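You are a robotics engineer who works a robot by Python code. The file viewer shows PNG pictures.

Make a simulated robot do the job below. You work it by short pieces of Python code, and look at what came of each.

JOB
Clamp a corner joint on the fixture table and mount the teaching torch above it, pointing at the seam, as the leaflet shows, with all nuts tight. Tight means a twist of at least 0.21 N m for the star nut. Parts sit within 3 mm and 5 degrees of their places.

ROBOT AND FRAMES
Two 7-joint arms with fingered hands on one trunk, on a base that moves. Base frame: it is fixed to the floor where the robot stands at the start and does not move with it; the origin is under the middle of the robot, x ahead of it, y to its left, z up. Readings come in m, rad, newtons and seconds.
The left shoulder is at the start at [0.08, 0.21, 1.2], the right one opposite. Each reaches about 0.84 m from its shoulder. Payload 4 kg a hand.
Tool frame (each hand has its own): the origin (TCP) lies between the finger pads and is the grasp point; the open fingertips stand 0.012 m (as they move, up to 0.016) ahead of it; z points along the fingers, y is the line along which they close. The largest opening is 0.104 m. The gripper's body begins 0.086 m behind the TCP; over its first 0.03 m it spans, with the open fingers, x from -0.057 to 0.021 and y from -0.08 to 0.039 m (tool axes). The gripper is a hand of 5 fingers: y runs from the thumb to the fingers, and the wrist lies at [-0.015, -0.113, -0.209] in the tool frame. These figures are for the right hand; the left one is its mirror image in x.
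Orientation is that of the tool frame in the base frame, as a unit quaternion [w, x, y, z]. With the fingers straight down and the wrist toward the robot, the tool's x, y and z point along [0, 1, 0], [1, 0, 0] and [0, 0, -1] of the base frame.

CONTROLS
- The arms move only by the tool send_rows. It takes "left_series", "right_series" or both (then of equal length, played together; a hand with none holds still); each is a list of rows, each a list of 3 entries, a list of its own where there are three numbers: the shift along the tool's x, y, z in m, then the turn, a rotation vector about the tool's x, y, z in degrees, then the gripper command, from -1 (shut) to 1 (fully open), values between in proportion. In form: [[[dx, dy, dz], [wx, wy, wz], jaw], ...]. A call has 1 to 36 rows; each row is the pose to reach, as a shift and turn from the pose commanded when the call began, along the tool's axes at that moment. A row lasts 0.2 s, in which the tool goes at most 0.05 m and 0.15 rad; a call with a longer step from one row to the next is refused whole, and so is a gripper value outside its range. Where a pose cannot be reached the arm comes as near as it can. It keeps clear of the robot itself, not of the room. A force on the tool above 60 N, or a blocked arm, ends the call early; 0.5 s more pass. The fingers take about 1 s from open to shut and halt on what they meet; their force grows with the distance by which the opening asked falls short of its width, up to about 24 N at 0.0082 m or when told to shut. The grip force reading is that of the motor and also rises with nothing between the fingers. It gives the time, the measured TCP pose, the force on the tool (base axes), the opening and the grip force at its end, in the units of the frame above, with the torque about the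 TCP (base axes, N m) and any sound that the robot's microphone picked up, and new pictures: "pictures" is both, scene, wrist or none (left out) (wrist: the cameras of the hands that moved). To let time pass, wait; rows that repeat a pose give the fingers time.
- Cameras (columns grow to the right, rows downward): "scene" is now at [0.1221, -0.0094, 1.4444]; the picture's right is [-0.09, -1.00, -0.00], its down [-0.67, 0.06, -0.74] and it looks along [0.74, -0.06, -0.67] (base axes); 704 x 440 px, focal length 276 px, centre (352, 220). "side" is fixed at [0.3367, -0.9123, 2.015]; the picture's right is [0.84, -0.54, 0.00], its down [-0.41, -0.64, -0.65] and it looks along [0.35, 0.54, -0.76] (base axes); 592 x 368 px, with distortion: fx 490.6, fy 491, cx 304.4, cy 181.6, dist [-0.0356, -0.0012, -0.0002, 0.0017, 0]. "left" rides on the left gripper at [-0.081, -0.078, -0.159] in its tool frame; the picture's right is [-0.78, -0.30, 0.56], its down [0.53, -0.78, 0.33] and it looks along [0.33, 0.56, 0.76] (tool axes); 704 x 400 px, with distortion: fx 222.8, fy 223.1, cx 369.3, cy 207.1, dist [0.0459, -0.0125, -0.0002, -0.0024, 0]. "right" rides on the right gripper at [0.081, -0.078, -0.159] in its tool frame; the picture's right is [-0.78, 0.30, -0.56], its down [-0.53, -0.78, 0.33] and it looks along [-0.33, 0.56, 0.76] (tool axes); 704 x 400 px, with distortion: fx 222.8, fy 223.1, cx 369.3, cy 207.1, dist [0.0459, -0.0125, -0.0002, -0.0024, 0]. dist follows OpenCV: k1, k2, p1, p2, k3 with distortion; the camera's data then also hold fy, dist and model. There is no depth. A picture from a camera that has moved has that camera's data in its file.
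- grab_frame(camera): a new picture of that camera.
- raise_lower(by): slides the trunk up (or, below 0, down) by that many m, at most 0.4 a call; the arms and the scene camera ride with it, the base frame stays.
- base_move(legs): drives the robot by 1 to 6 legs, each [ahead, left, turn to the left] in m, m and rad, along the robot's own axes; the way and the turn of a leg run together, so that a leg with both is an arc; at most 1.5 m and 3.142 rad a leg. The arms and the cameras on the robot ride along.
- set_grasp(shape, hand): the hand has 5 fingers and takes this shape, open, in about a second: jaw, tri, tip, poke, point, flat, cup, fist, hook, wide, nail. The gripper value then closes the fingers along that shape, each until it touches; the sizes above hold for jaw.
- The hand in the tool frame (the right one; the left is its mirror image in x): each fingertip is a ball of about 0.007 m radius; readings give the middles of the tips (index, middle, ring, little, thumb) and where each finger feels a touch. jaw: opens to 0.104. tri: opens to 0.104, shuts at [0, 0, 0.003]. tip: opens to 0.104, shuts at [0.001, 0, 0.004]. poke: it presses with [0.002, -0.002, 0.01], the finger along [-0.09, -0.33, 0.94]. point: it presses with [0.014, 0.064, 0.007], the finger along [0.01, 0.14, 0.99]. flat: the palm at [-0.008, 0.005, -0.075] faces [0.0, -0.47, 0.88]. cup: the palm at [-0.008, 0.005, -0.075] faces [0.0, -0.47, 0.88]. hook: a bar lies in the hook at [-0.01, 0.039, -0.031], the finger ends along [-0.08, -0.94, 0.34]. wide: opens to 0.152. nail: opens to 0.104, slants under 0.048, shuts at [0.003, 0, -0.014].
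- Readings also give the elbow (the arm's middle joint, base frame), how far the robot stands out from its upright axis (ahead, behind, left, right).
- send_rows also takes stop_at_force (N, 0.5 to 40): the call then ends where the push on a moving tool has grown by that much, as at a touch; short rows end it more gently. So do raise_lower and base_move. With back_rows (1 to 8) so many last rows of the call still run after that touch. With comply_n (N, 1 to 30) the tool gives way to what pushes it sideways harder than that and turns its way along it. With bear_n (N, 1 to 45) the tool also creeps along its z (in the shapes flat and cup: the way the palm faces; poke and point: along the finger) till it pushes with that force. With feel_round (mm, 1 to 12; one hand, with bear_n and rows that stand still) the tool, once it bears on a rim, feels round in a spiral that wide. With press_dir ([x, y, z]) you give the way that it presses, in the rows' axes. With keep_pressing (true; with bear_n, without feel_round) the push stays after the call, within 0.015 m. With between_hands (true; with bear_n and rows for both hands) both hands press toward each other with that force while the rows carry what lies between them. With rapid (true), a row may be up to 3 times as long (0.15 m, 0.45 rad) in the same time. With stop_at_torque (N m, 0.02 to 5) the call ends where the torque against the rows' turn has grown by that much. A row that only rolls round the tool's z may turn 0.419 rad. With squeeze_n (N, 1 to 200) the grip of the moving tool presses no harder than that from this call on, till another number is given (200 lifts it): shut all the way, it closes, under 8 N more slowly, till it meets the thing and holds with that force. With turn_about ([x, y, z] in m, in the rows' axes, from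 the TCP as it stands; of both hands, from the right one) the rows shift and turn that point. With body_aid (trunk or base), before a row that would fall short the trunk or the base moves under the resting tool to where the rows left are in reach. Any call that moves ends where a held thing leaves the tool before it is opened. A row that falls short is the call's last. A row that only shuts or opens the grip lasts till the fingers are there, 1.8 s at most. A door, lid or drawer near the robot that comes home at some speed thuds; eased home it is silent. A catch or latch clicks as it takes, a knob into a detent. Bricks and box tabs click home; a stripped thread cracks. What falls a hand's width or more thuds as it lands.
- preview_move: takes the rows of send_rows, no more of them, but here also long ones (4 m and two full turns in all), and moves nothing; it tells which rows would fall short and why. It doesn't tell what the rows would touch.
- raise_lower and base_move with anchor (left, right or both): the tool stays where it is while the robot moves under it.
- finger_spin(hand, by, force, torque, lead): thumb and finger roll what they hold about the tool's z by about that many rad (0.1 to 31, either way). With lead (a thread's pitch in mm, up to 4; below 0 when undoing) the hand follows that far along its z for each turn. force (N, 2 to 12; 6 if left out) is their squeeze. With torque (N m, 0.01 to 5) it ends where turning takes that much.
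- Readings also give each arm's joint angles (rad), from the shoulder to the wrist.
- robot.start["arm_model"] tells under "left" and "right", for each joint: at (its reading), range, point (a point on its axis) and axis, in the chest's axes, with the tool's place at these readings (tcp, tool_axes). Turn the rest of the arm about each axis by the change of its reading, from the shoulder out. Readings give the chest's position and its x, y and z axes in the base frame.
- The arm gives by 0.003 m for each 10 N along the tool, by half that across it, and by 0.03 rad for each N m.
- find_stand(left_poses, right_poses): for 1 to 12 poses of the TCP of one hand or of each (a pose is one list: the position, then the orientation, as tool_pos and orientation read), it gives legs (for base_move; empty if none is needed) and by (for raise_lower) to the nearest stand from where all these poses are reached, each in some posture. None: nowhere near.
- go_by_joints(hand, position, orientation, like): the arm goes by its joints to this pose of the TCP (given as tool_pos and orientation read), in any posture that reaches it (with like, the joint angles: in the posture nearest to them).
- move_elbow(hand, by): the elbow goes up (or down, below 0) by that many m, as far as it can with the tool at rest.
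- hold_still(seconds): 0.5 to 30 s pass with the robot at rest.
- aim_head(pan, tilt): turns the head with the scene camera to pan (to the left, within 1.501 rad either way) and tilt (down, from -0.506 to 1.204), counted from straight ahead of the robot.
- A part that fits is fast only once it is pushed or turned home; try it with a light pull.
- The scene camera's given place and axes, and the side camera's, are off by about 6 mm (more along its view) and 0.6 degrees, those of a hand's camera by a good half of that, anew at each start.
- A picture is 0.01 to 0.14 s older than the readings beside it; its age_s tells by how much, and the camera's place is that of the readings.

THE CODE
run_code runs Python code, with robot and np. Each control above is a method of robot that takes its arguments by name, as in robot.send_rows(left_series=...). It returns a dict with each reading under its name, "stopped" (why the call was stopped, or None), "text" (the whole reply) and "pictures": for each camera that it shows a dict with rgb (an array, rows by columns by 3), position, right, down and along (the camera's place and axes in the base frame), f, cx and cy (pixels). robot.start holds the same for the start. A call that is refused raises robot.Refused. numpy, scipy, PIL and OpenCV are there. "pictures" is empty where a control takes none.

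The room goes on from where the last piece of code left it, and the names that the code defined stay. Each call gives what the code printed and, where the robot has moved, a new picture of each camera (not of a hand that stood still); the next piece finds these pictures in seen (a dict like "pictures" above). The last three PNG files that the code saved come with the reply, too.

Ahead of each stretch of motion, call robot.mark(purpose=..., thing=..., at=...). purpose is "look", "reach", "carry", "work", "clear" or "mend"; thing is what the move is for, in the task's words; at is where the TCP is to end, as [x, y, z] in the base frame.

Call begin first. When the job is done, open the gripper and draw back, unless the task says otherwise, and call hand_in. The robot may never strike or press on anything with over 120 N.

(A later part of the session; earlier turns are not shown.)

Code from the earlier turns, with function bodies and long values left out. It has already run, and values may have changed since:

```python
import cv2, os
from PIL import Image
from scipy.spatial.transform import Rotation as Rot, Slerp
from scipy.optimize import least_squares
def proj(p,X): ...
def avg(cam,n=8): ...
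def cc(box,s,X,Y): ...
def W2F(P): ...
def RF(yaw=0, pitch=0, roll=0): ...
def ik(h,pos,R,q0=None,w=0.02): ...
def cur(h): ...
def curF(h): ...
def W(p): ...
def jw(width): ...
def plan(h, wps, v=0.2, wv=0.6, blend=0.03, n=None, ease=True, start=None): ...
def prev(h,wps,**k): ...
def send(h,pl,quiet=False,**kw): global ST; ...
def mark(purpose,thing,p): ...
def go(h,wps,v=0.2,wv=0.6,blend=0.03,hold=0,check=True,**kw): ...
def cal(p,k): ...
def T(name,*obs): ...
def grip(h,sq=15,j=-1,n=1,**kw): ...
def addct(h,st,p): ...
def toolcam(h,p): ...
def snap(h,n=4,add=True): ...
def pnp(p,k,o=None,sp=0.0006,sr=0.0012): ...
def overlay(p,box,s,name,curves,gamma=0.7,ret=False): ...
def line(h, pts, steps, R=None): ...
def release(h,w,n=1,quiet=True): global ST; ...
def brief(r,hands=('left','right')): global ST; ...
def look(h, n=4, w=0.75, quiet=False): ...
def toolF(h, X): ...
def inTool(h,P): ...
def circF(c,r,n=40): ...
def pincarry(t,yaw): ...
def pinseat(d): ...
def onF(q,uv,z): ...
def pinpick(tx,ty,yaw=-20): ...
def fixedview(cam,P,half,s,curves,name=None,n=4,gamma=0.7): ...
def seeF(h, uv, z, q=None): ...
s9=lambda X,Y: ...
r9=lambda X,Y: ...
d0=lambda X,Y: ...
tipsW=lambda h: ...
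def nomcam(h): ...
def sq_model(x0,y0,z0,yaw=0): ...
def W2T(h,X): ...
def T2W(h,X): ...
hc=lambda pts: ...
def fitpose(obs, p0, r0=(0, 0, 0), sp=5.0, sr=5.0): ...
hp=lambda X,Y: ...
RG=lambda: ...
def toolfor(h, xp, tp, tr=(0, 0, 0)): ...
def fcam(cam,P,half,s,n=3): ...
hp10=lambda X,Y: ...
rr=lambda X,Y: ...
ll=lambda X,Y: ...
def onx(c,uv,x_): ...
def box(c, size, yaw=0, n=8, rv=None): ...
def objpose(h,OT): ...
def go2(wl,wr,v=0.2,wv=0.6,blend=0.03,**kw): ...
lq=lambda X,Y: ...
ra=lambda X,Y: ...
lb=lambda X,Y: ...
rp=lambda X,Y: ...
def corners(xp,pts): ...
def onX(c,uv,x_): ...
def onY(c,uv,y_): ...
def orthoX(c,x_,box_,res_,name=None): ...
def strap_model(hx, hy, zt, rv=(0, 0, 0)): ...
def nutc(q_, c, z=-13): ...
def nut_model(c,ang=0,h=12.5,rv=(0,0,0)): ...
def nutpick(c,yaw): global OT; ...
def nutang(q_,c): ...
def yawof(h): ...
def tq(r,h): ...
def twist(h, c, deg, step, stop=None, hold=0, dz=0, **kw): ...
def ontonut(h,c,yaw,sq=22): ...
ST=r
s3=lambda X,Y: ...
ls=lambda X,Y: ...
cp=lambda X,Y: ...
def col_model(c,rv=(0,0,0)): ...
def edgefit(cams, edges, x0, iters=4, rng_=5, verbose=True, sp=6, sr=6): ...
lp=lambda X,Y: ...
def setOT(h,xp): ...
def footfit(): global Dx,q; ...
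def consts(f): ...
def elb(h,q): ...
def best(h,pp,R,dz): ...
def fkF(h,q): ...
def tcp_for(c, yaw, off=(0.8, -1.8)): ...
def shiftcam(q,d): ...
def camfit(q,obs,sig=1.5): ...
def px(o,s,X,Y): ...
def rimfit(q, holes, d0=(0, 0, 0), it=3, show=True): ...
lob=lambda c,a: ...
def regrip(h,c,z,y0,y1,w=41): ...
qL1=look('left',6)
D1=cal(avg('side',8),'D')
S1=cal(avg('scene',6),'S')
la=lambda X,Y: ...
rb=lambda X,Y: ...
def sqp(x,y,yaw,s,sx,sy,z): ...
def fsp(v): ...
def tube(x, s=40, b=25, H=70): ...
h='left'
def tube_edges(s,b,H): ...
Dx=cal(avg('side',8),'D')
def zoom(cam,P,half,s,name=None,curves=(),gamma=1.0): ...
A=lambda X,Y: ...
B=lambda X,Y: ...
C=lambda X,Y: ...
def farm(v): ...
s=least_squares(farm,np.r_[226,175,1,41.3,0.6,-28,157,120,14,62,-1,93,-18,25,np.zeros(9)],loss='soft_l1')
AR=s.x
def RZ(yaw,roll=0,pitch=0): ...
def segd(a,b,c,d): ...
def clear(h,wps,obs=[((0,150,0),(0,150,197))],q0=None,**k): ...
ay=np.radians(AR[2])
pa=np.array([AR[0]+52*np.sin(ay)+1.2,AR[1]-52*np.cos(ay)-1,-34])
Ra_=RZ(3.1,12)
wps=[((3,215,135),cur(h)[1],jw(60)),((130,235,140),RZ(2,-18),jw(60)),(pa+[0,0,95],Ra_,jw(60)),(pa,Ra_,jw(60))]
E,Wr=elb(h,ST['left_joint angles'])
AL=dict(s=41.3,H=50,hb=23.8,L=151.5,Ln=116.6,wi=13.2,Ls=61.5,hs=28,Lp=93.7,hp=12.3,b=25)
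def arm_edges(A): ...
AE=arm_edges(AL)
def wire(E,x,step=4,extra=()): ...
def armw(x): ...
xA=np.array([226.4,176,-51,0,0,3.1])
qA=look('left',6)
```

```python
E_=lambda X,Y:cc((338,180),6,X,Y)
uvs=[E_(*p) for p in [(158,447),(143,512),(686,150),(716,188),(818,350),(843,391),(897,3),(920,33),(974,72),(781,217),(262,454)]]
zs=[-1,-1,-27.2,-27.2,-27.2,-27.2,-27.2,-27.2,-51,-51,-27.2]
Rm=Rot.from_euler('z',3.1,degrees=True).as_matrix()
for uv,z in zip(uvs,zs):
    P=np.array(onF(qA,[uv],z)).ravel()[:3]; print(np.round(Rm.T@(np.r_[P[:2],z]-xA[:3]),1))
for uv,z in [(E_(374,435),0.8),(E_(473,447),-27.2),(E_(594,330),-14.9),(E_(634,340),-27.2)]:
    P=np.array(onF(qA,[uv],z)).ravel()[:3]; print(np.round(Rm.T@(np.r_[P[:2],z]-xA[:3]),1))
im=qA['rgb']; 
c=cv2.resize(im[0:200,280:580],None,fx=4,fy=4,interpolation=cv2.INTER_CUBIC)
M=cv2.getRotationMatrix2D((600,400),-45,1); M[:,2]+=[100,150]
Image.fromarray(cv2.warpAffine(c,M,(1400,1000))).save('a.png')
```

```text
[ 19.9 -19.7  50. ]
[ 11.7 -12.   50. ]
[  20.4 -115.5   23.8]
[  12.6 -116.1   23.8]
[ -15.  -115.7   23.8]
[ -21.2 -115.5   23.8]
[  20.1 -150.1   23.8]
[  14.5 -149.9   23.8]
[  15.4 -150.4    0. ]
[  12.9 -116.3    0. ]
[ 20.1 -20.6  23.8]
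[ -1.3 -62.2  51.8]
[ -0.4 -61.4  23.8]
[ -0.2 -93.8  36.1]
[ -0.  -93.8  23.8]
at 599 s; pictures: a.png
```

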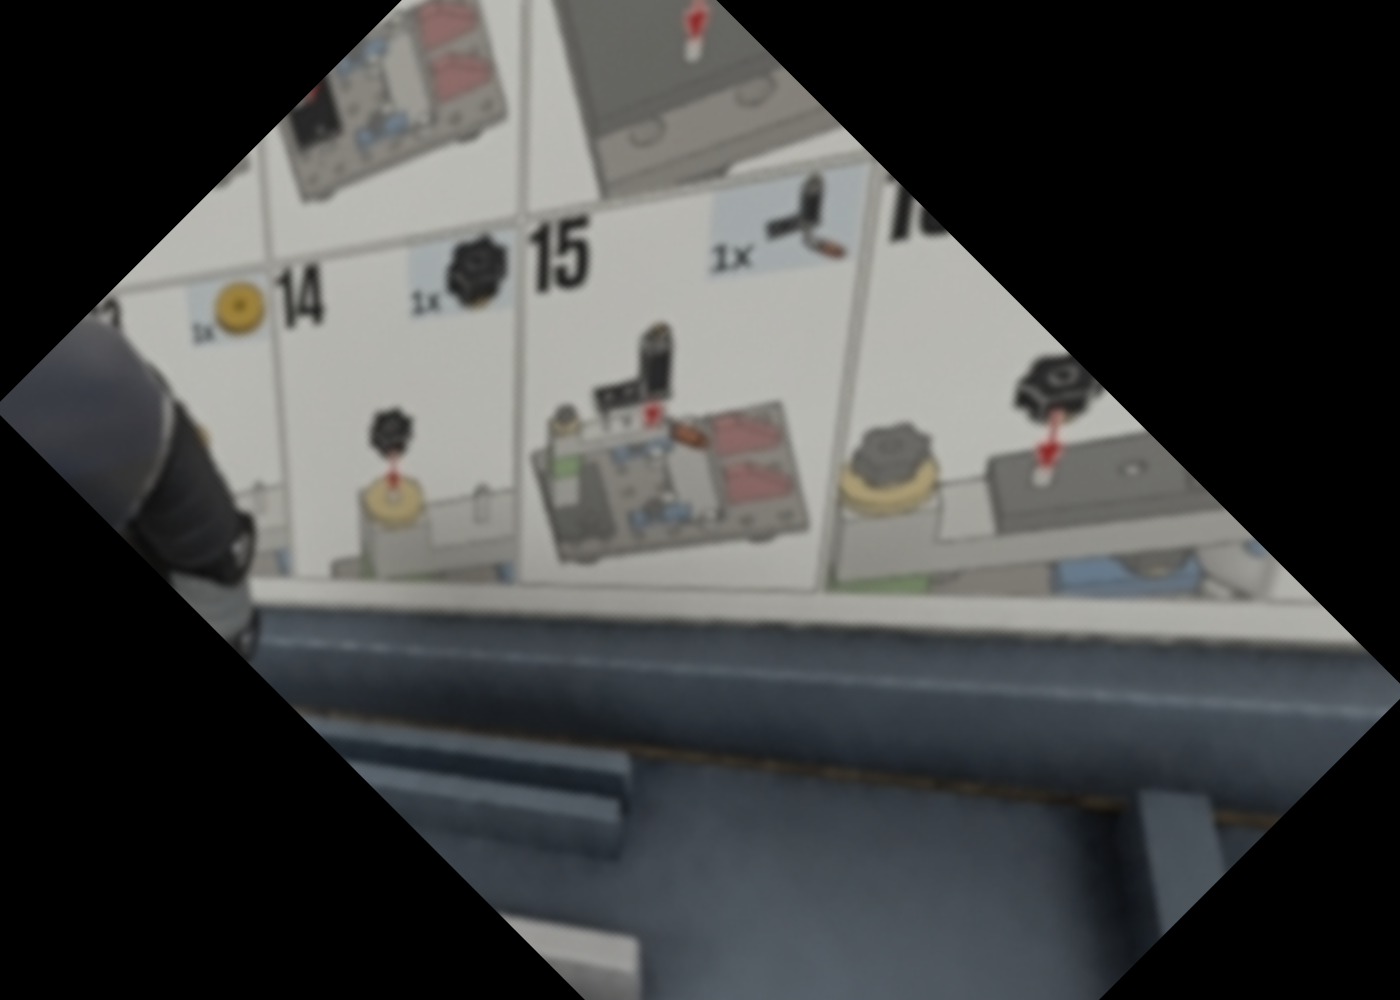

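```python
AL.update(s=41.1,L=150.2,Ln=116,wi=14,Ls=61.7,hs=26.5,Lp=93.8); AE=arm_edges(AL)
r=go(h,[(pa+[0,0,22],Ra_,jw(60))],v=0.12)
r=send(h,line(h,[pa],[4]),stop_at_force=4)
if not r['stopped']:
    grip(h,24)
    q=look('left',6)
    x1=edgefit([(q,1,[8,9,10,11,12,13,14,20,21,22,1,18])],AE,xA,rng_=3,sp=1.5,sr=0.6)
    zoom(q,(228,95,-25),(100,90),5,'a.png',[armw(x1),np.array(tipsW('left'))],gamma=1.0)
print(elb(h,ST['left_joint angles']))
```

```text
t 600.6
  L F [229.2 124.4 -11.2] ypr [ 3.2  0.  12.1] f [0.5, -0.6, -0.1] tq [0.0, 0.05, 0.04] w 61.2 gf 0.0
t 602.1
  L F [230.2 120.9 -34.9] ypr [ 3.3  0.2 11.9] f [-1.5, -0.8, 2.6] tq [-0.02, -0.06, 0.02] w 61.1 gf 0.0
  > left_touch: [[-0.013, 0.0394, 0.0119], [0.0066, 0.0557, -0.0035], -, -, -]
t 603.6
  L F [233.4 120.4 -34.3] ypr [ 3.3  0.4 11.8] f [0.3, 0.0, 3.5] tq [-0.01, -0.13, 0.0] w 36.7 gf 24.0
  > left_touch: [[-0.0119, 0.0229, 0.0095], [0.0091, 0.0188, 0.0036], -, -, [0.0006, -0.0232, 0.0032]]
  tips [[-9.1, 24.8, 4.5], [9.3, 24.5, 4.1], [0.2, -29.5, 3.4]]
  look 0 holes; cam-reading [-2.5 -0.2 -1. ] -> F [232.1 120.5 -34.8]
edgefit [224.61 175.92 -50.5    0.08  -0.96   3.15] n 86 inl 0.76
box (np.int64(284), np.int64(144), np.int64(484), np.int64(324)) s 5
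[array([-146.,   58.,  320.]), array([116.,  87., 175.])]
at 604 s; pictures: scene, left, side, a.png
```

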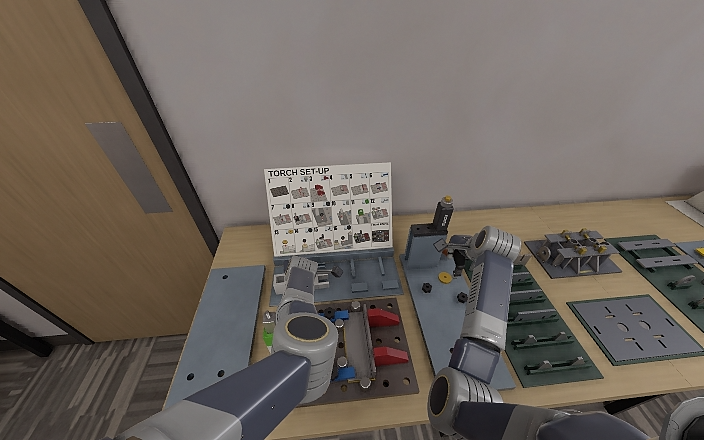

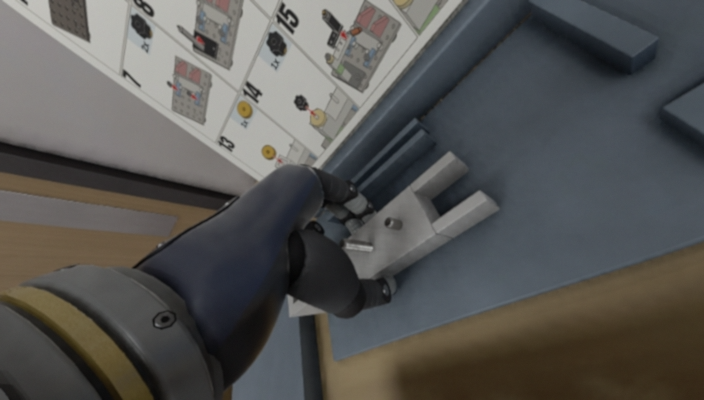

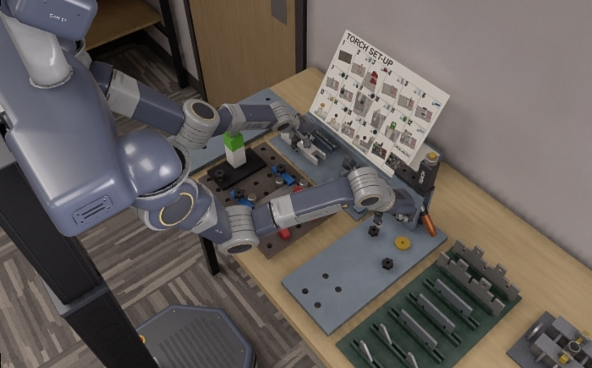

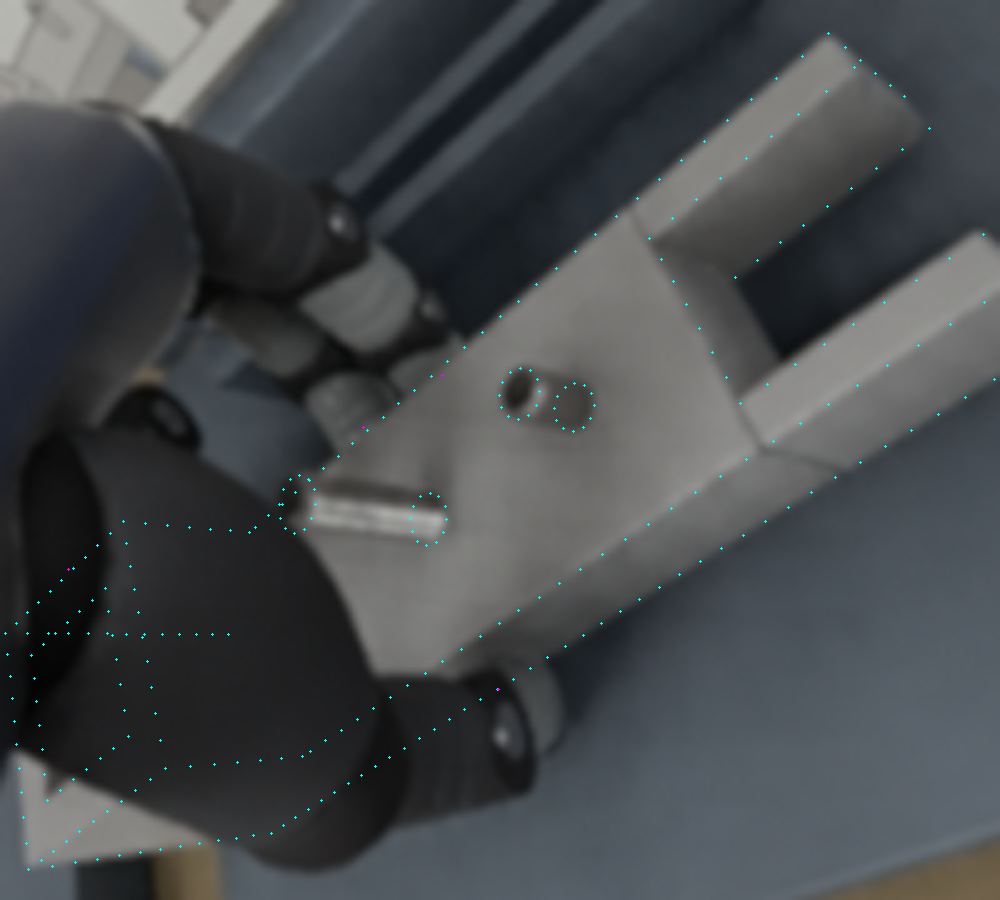

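```python
x1=edgefit([(q,1,[8,9,10,11,12,13,14,20,21,22,16])],AE,x1,rng_=3,sp=1.5,sr=0.6)
OT=setOT(h,x1)
p,R=toolfor(h,x1,(0,150,183),(0,0,0)); print(p)
c=curF(h); R0=cur(h)[1]
mark('carry','white arm',(p[0],p[1],142))
wps=[((c[0]-3,c[1],c[2]+80),R0,-1),((150,110,190),R,-1),((p[0]+45,p[1],238),R,-1),((p[0],p[1],236),R,-1),((p[0],p[1],226),R,-1)]
qf=clear(h,wps,v=0.16,blend=0.02); print(qf)
prev(h,wps,v=0.16,blend=0.02)
```

```text
edgefit [224.5  175.99 -50.09   0.29  -0.97   3.2 ] n 92 inl 0.76
[  4.7808  94.2269 198.4499]
0 [232. 120. -27.] elb [-144.   57.  323.] wr [119.  86. 180.] q6 -0.44 d [86] 0.0
2 [230. 120.  29.] elb [-148.   21.  362.] wr [117.  86. 236.] q6 -0.46 d [118] 0.0
4 [207. 118.  86.] elb [-166.  -16.  407.] wr [ 94.  85. 294.] q6 -0.5 d [148] 0.0
6 [176. 113. 142.] elb [-190.  -43.  448.] wr [ 64.  84. 350.] q6 -0.57 d [178] 0.0
8 [142. 109. 193.] elb [-221.  -61.  484.] wr [ 30.  81. 402.] q6 -0.65 d [218] 0.0
10 [ 85. 100. 221.] elb [-273.  -79.  509.] wr [-26.  72. 430.] q6 -0.67 d [247] 0.0
12 [ 26.  94. 237.] elb [-331.  -86.  525.] wr [-85.  67. 446.] q6 -0.67 d [276] 0.0
14 [  5.  94. 226.] elb [-350.  -87.  521.] wr [-106.   67.  435.] q6 -0.64 d [273] 0.0
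[-1.5087  1.6883  1.8376  2.0177 -1.3278 -0.6436 -0.7044]
15 every row is in reach
left fingertips at the last pose, as now bent (base frame): [[0.757, -0.012, 1.125], [0.755, 0.006, 1.128], [0.724, 0.006, 1.191], [0.722, 0.015, 1.199], [0.702, -0.009, 1.128]]
at 604 s; pictures: scene, side
```

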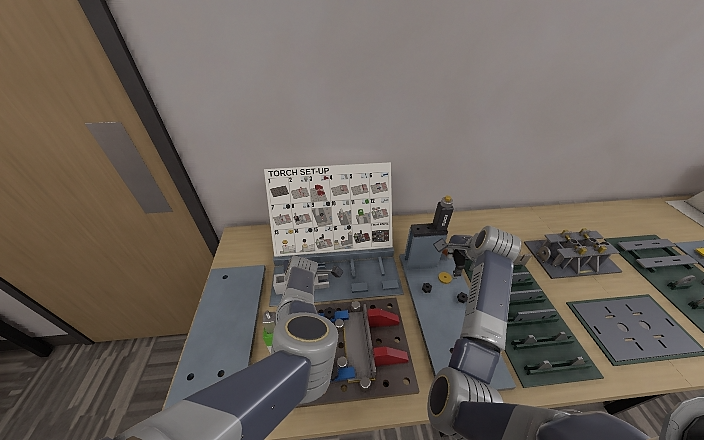

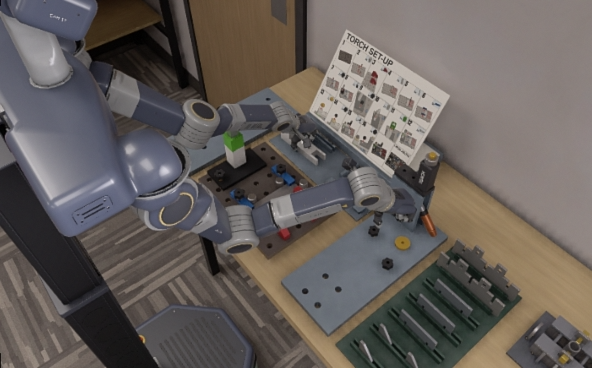

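```python
r=go(h,wps,v=0.16,blend=0.02,hold=1)
print(elb(h,ST['left_joint angles']),ST['left_joint angles'])
def armfit(n=6):
    global q,Dx
    q=look('left',n); Dx=cal(avg('side',8),'D')
    xo=objpose(h,OT); print('pred',np.round(xo,2))
    x1=edgefit([(q,1,[8,9,10,11,12,13,14,20,21,22,16])],AE,xo,rng_=5,sp=2,sr=3)
    x2=edgefit([(q,1,[8,9,10,11,12,13,14,20,21,22,16]),(Dx,1,[10,16,2,3,14,8,7,6])],AE,x1,rng_=3,sp=2,sr=3)
    a=overlay(q,(280,140,520,340),4,None,[armw(x2),col_model((0,150,12))],gamma=.9)
    u=proj(Dx,W(np.array(x2[:3])+[0,-50,0]))[0].astype(int)
    b=overlay(Dx,(u[0]-35,u[1]-42,u[0]+35,u[1]+38),10,None,[armw(x2),col_model((0,150,12))],gamma=.9)
    Image.fromarray(np.hstack([a,b])).save('a.png'); return x2
x2=armfit()
```

```text
t 608.7
  L F [  3.9  94.7 225.8] ypr [ 0.3 -1.1 11.8] f [-0.5, 0.5, -4.5] tq [-0.03, -0.03, 0.03] w 31.5 gf 24.6
  > left_touch: [[-0.0088, 0.0199, 0.0042], [0.0092, 0.0205, 0.0035], -, -, [-0.0009, -0.0213, 0.0029]]
[array([-340.,   12.,  255.]), array([-108.,   70.,  437.])] [-1.433, 0.75, 1.152, 2.032, -0.918, -1.527, -0.262]
  look 3 holes; cam-reading [0.8 0.3 1. ] -> F [  4.5  94.9 226.6]
pred [ -0.56 150.64 211.21   0.07   0.53   0.17]
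edgefit [ -0.93 149.07 215.47  -1.53   0.85  -1.69] n 48 inl 0.63
edgefit [ -0.92 149.3  216.7   -1.02   0.9   -1.7 ] n 112 inl 0.47
at 609 s; pictures: scene, left, side, a.png
```

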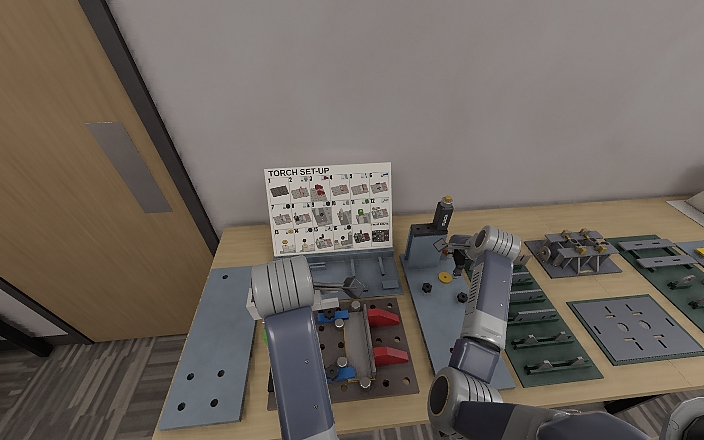

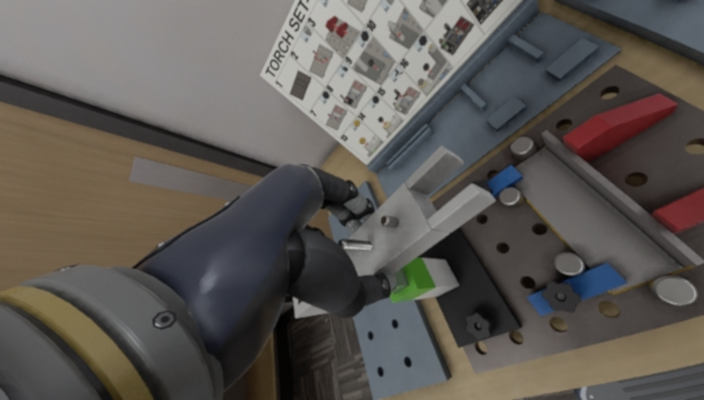

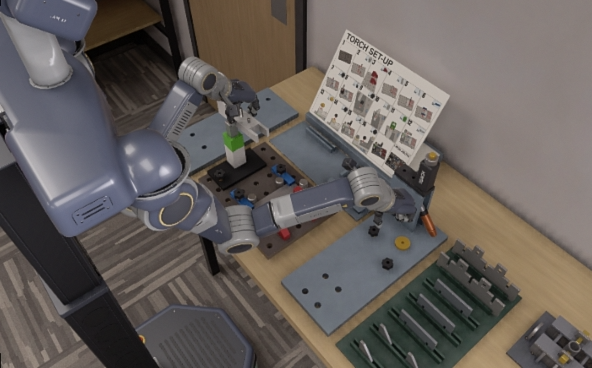

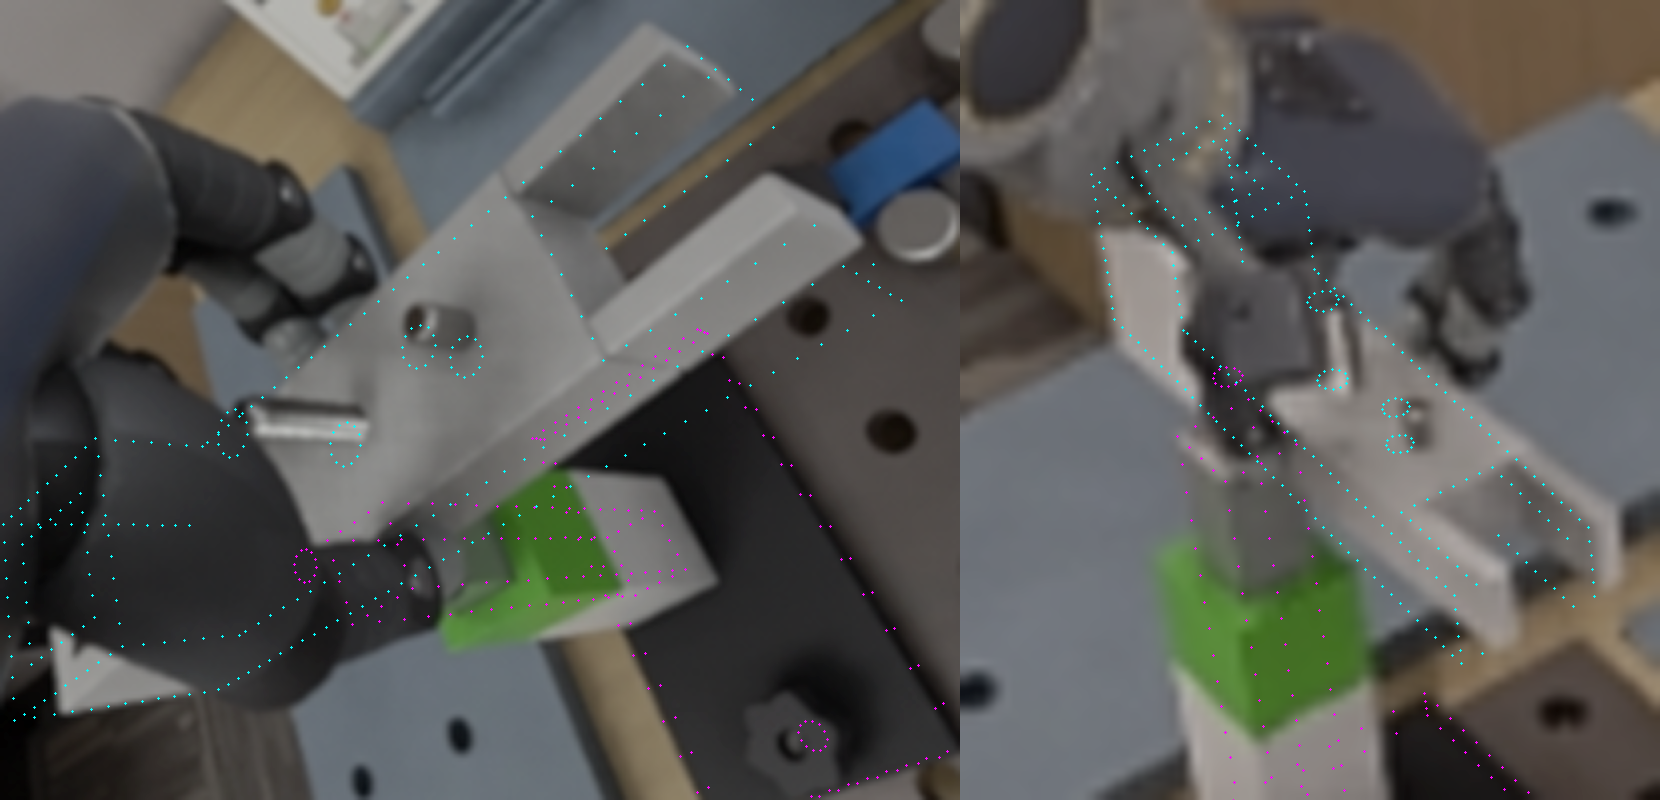

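```python
Q=lambda X,Y:cc((280,140),4,X,Y)
k=AL['s']/2; hb=AL['hb']
obs=[(q,(k,-AL['L'],hb),Q(645,22),1),(q,(-k,-AL['L'],hb),Q(798,207),1),(q,(-k,-AL['L'],0),Q(863,243),1),(q,(-14,-AL['L'],hb),Q(768,175),1),(q,(-14,-116,hb),Q(590,328),1),(q,(14,-116,hb),Q(521,198),1),(q,(0,-61.7,hb),Q(350,428),1),(q,(0,-61.7,hb+26.5),Q(248,415),1),(q,(0,-93.8,hb),Q(455,330),1),(q,(0,-93.8,hb+12.3),Q(420,322),1),(q,(-k,k,0),Q(62,713),1)]
xp=fitpose(obs,x2[:3],(0,0,0),sp=20,sr=20); print(xp)
def armfit(x0=None,n=6,new=True):
    global q,Dx
    if new: q=look('left',n); Dx=cal(avg('side',8),'D')
    xo=objpose(h,OT) if x0 is None else x0; print('pred',np.round(xo,2))
    x1=edgefit([(q,1,[8,9,10,11,12,13,14,20,21,22,16])],AE,xo,rng_=3,sp=2,sr=3)
    x2=edgefit([(q,1,[8,9,10,11,12,13,14,20,21,22,16]),(Dx,1,[10,16,14,15,8,23,24])],AE,x1,rng_=2,sp=2,sr=3)
    a=overlay(q,(280,140,520,340),4,None,[armw(x2),col_model((0,150,12))],gamma=.9)
    u=proj(Dx,W(np.array(x2[:3])+[0,-50,0]))[0].astype(int)
    b=overlay(Dx,(u[0]-35,u[1]-42,u[0]+35,u[1]+38),10,None,[armw(x2),col_model((0,150,12))],gamma=.9)
    Image.fromarray(np.hstack([a,b])).save('a.png'); return x2
x2=armfit(np.array(xp),new=False)
```

```text
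pose [ -3.17 152.67 215.4    1.75   1.52   4.26] res [ 0.3  3.1  0.7 -0.6 -2.7  1.3  1.  -0.4  0.4 -2.6 -1.5  0.  -0.9  1.  -1.4 -0.1  1.4  0.7 -0.6 -0.7 39.5 -0.5]
[ -3.1684 152.6733 215.3979   1.7519   1.5199   4.2584]
pred [ -3.17 152.67 215.4    1.75   1.52   4.26]
edgefit [ -1.97 150.8  212.53  -1.09   0.61   3.02] n 78 inl 0.76
edgefit [  0.6  149.39 207.33  -3.93   0.53   1.65] n 141 inl 0.73
at 609 s; pictures: a.png
```

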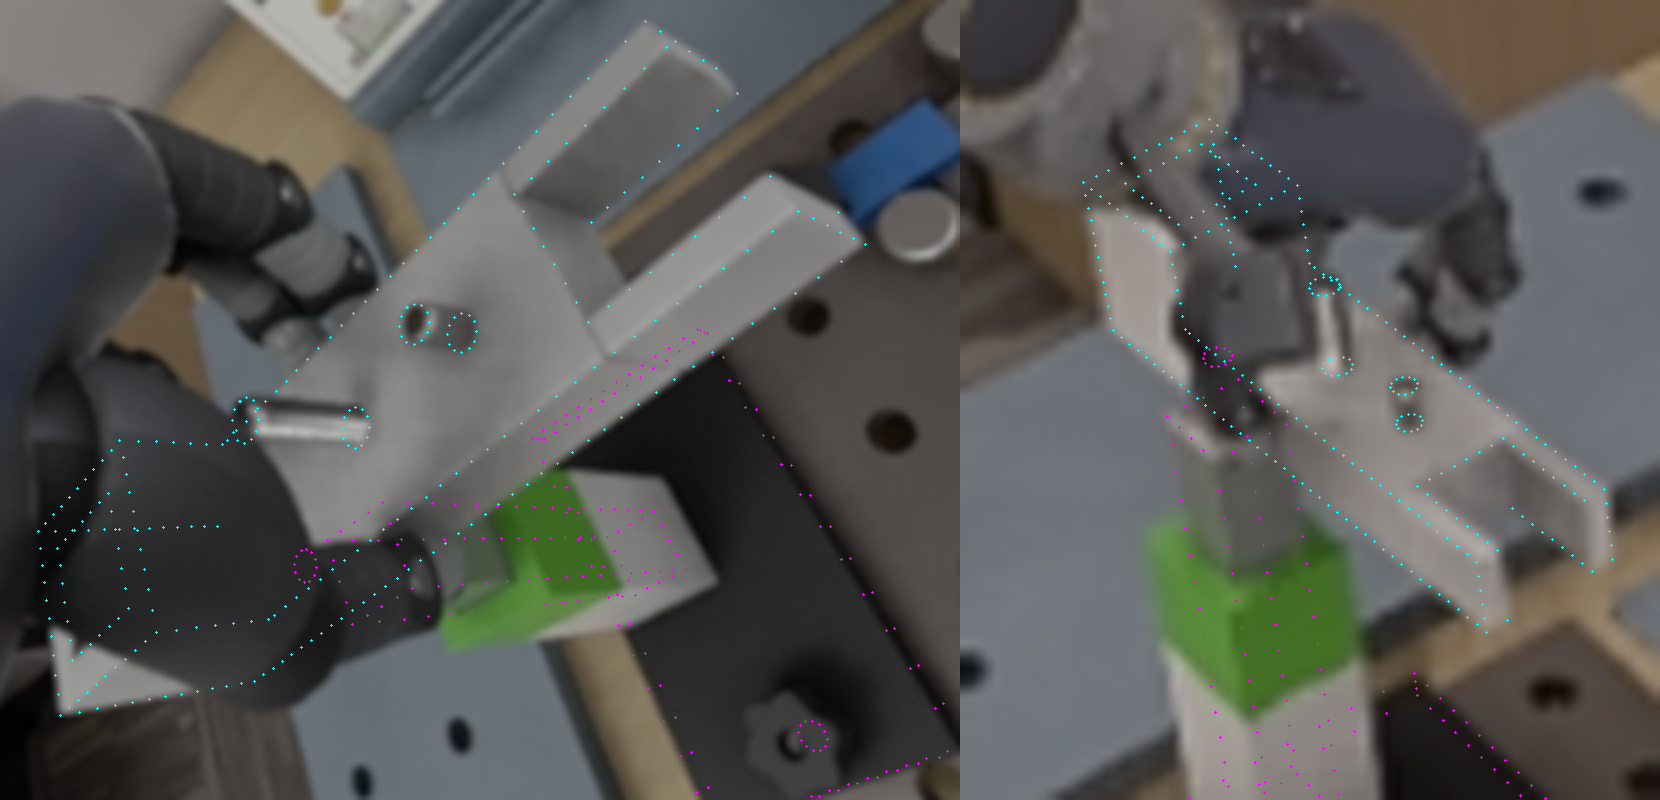

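```python
HV=[(x,y,0,7.75) for x,y in [(-100,150),(-100,100),(-100,50),(-100,0),(0,50),(50,50),(-50,50),(0,-100),(100,-100),(0,-150)]]
overlay(q,(440,70,704,380),3,'b.png',[np.vstack([circF(p[:3],7.75) for p in HV]),circF((-75,125,33.5),4)],gamma=.7)
q,d=rimfit(q,HV[:6]+HV[7:8])
x2=armfit(x2,new=False); x2=armfit(x2,new=False)
```

```text
rimfit [-0.02  0.16  0.61] 250 rms 0.43
pred [  0.6  149.39 207.33  -3.93   0.53   1.65]
edgefit [  0.66 149.5  207.74  -4.     0.5    1.62] n 88 inl 0.77
edgefit [  0.61 149.55 207.8   -3.94   0.52   1.66] n 141 inl 0.76
pred [  0.61 149.55 207.8   -3.94   0.52   1.66]
edgefit [  0.66 149.5  207.77  -3.98   0.5    1.63] n 88 inl 0.77
edgefit [  0.61 149.55 207.8   -3.95   0.52   1.66] n 141 inl 0.76
at 609 s; pictures: b.png, a.png
```

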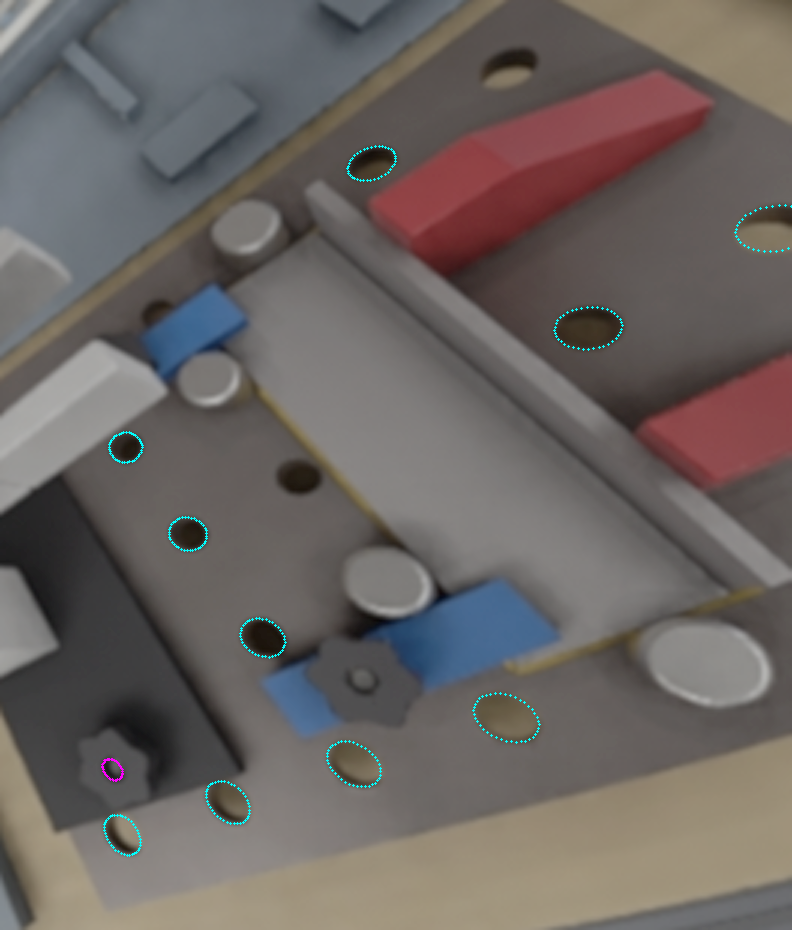

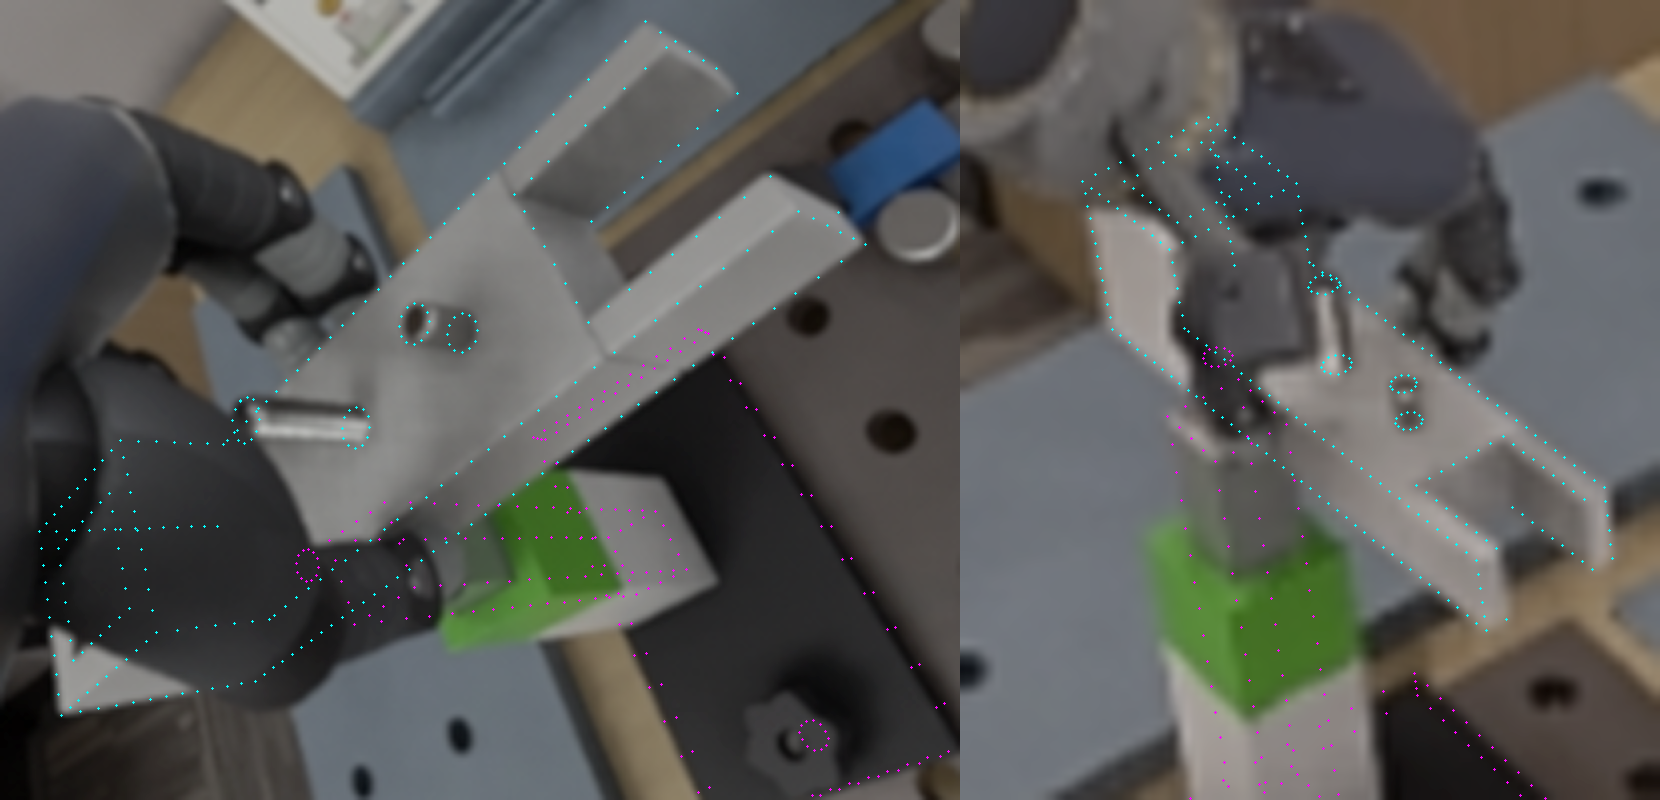

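```python
OT=setOT(h,x2)
p,R=toolfor(h,x2,(0,150,180.5),(0,0,0)); print(p)
r=go(h,[(p+[0,0,12],R,-1),(p,R,-1)],v=0.04,wv=0.15,blend=0.005,hold=1)
x2=armfit()
HV=HV[:6]+HV[7:8]
q,d=rimfit(q,HV); x2=armfit(x2,new=False)
```

```text
[  2.1715  94.069  195.4645]
t 610.4
  L F [  2.1  94.5 194.6] ypr [-1.5 -0.7 15.5] f [0.3, 0.7, -4.8] tq [-0.04, -0.02, 0.02] w 31.5 gf 23.7
  > left_touch: [[-0.0093, 0.0198, 0.0043], [0.0096, 0.0202, 0.0033], -, -, [-0.0004, -0.0218, 0.0036]]
  look 2 holes; cam-reading [ 0.8 -0.8  0.8] -> F [  2.6  93.9 195.2]
pred [  0.62 149.79 180.2   -0.05   0.06  -0.24]
edgefit [  1.02 149.71 179.86   0.09   0.21  -0.73] n 88 inl 0.78
edgefit [  1.03 149.73 179.92   0.12   0.19  -0.72] n 144 inl 0.81
rimfit [-0.03  0.06  0.56] 228 rms 0.53
pred [  1.03 149.73 179.92   0.12   0.19  -0.72]
edgefit [  1.   149.76 180.37   0.06   0.21  -0.73] n 88 inl 0.78
edgefit [  1.   149.8  180.35   0.11   0.19  -0.7 ] n 145 inl 0.81
at 610 s; pictures: scene, left, side, a.png
```

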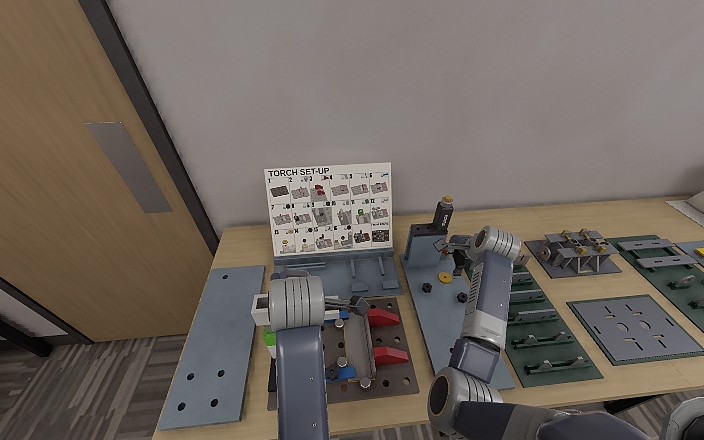

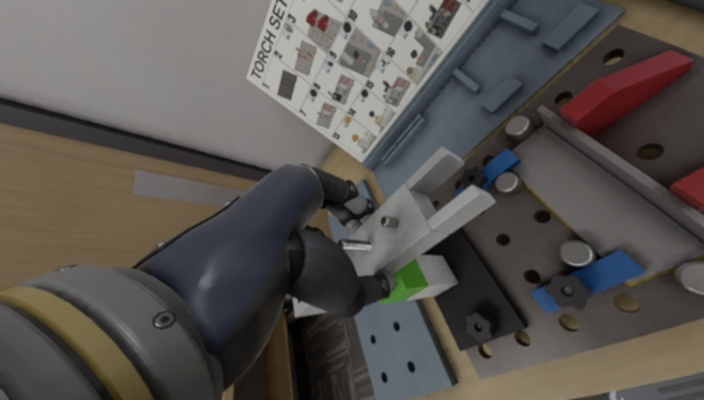

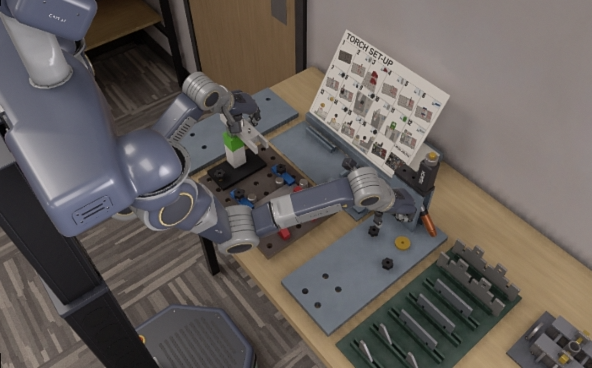

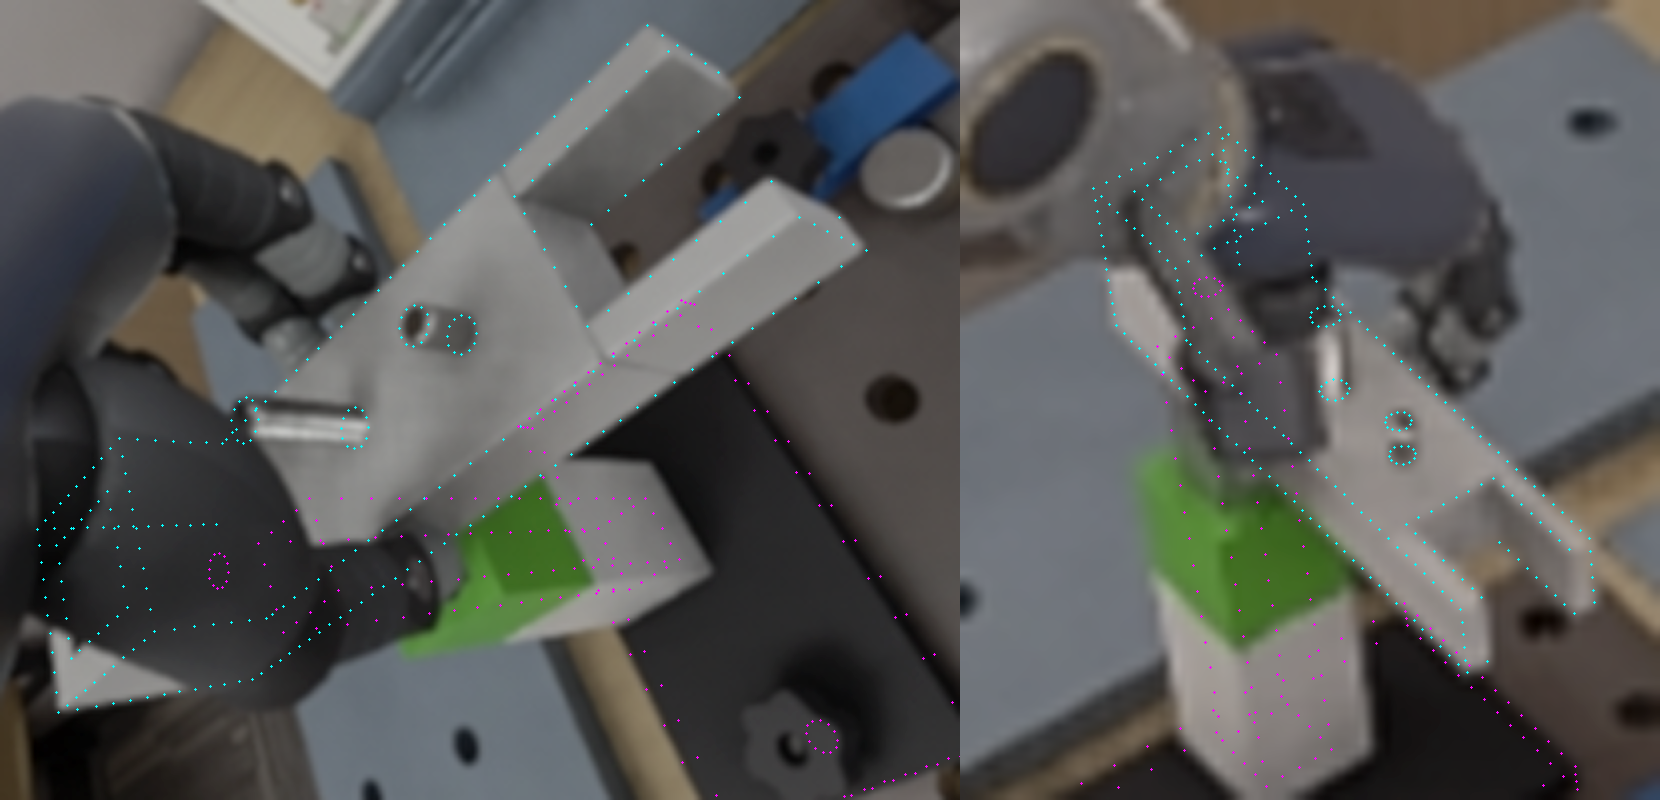

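```python
OT=setOT(h,x2)
p,R=toolfor(h,x2,(-0.1,150,178),(0,0,0))
r=send(h,line(h,[p,p+[0,0,-10]],[1,1.5],R=R),stop_at_force=2.5)
x2=armfit()
```

```text
t 612.8 STOP: stopped in row 10 (left hand): the force on the tool changed by as much as was asked; the commanded pose now l
  L F [  2.9  94.3 188.3] ypr [-1.2 -0.3 15.6] f [-0.7, 0.8, -2.3] tq [0.07, -0.02, -0.01] w 31.4 gf 23.9
  > left_touch: [[-0.0093, 0.0205, 0.0049], [0.0089, 0.0201, 0.0025], -, -, [-0.0002, -0.0219, 0.0033]]
  look 3 holes; cam-reading [-0.3 -0.2  0.1] -> F [  2.7  94.2 188.4]
pred [  0.81 150.16 173.64   0.24  -0.25  -0.28]
edgefit [  0.87 151.11 178.19   4.96  -0.52  -1.39] n 61 inl 0.82
edgefit [  0.91 151.06 179.2    5.97  -0.44  -1.29] n 151 inl 0.77
at 613 s; pictures: scene, left, side, a.png
```

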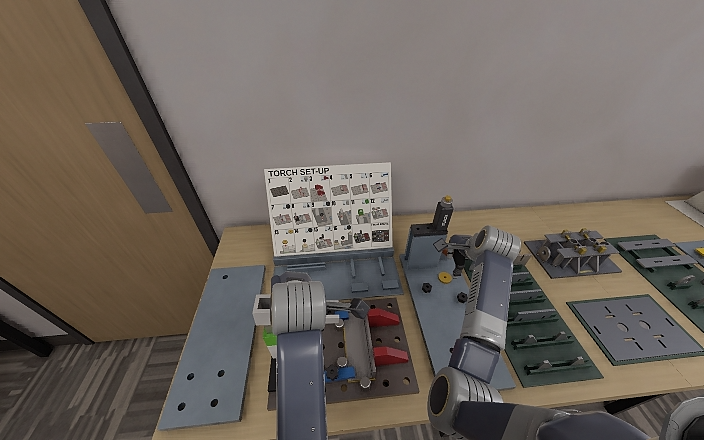

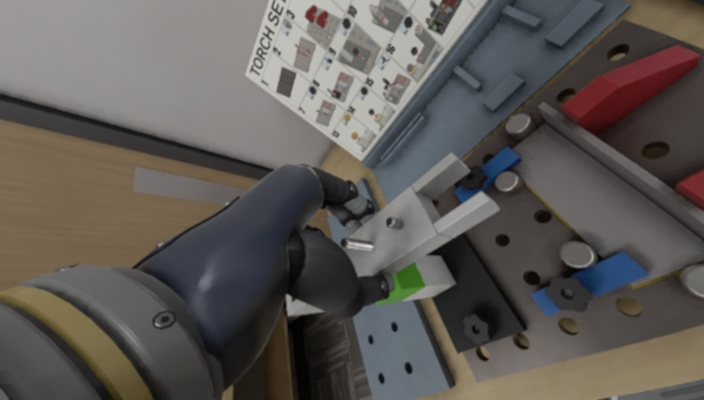

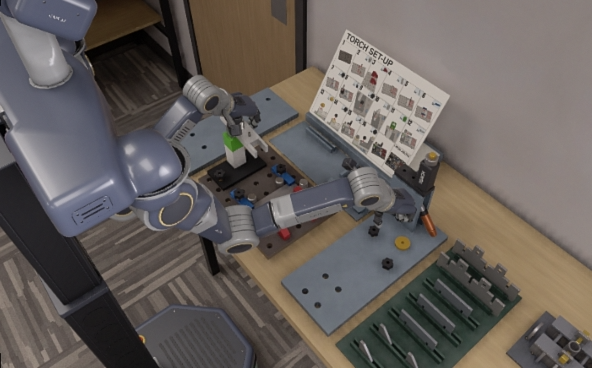

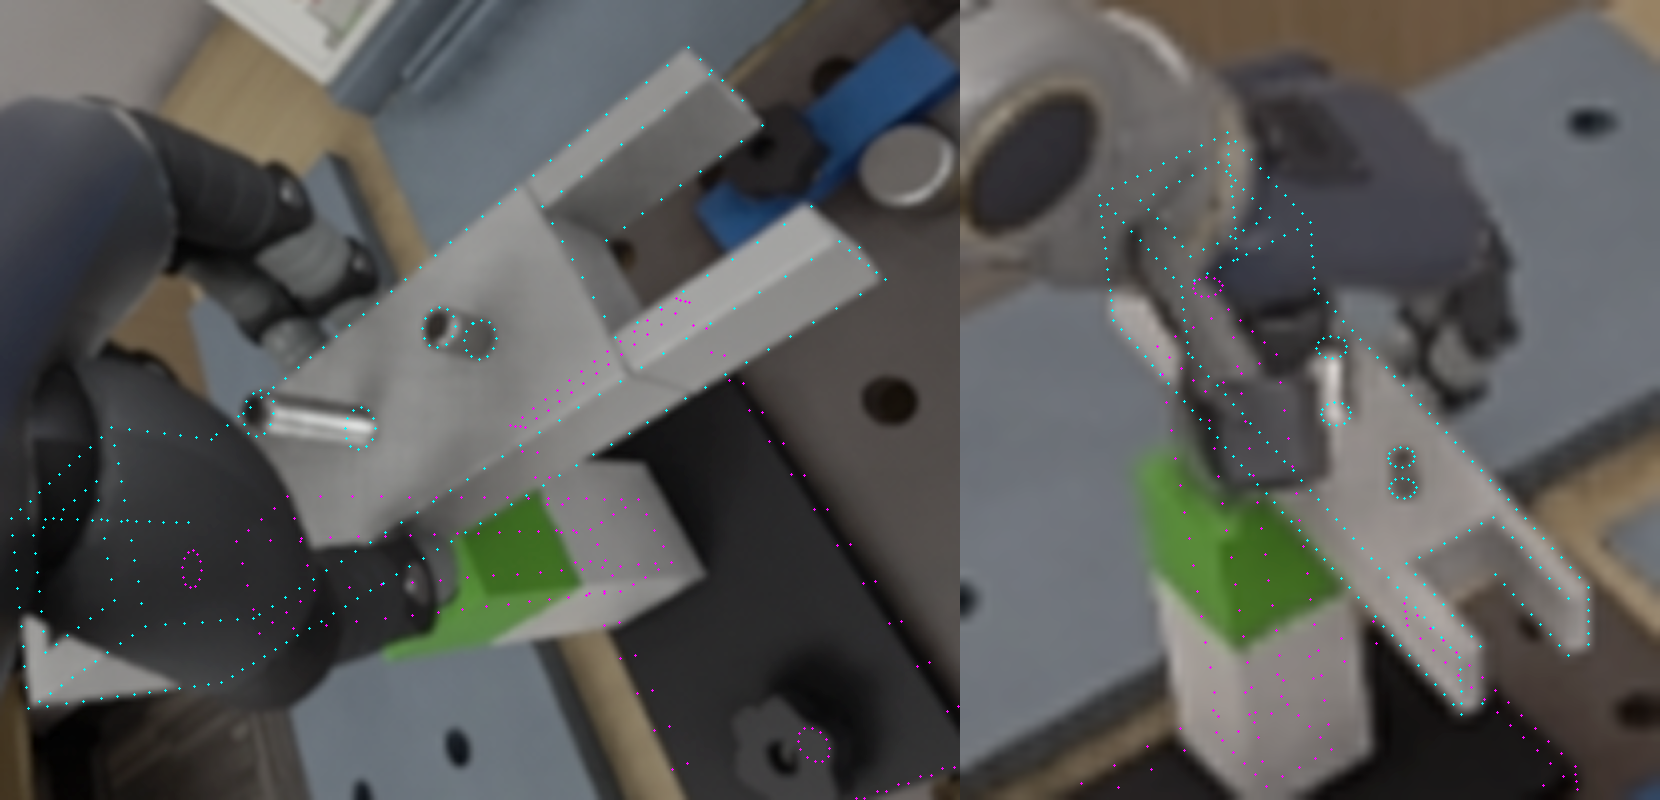

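```python
Sx=cal(avg('scene',8),'S')
zoom(Sx,(0,140,200),(25,25),18,'b.png',[armw(x2),col_model((0,150,12))],gamma=.9)
zoom(Sx,(0,140,200),(25,25),18,'c.png',[],gamma=.9)
```

```text
box (np.int64(245), np.int64(285), np.int64(295), np.int64(335)) s 18
box (np.int64(245), np.int64(285), np.int64(295), np.int64(335)) s 18
at 613 s; pictures: b.png, c.png
```

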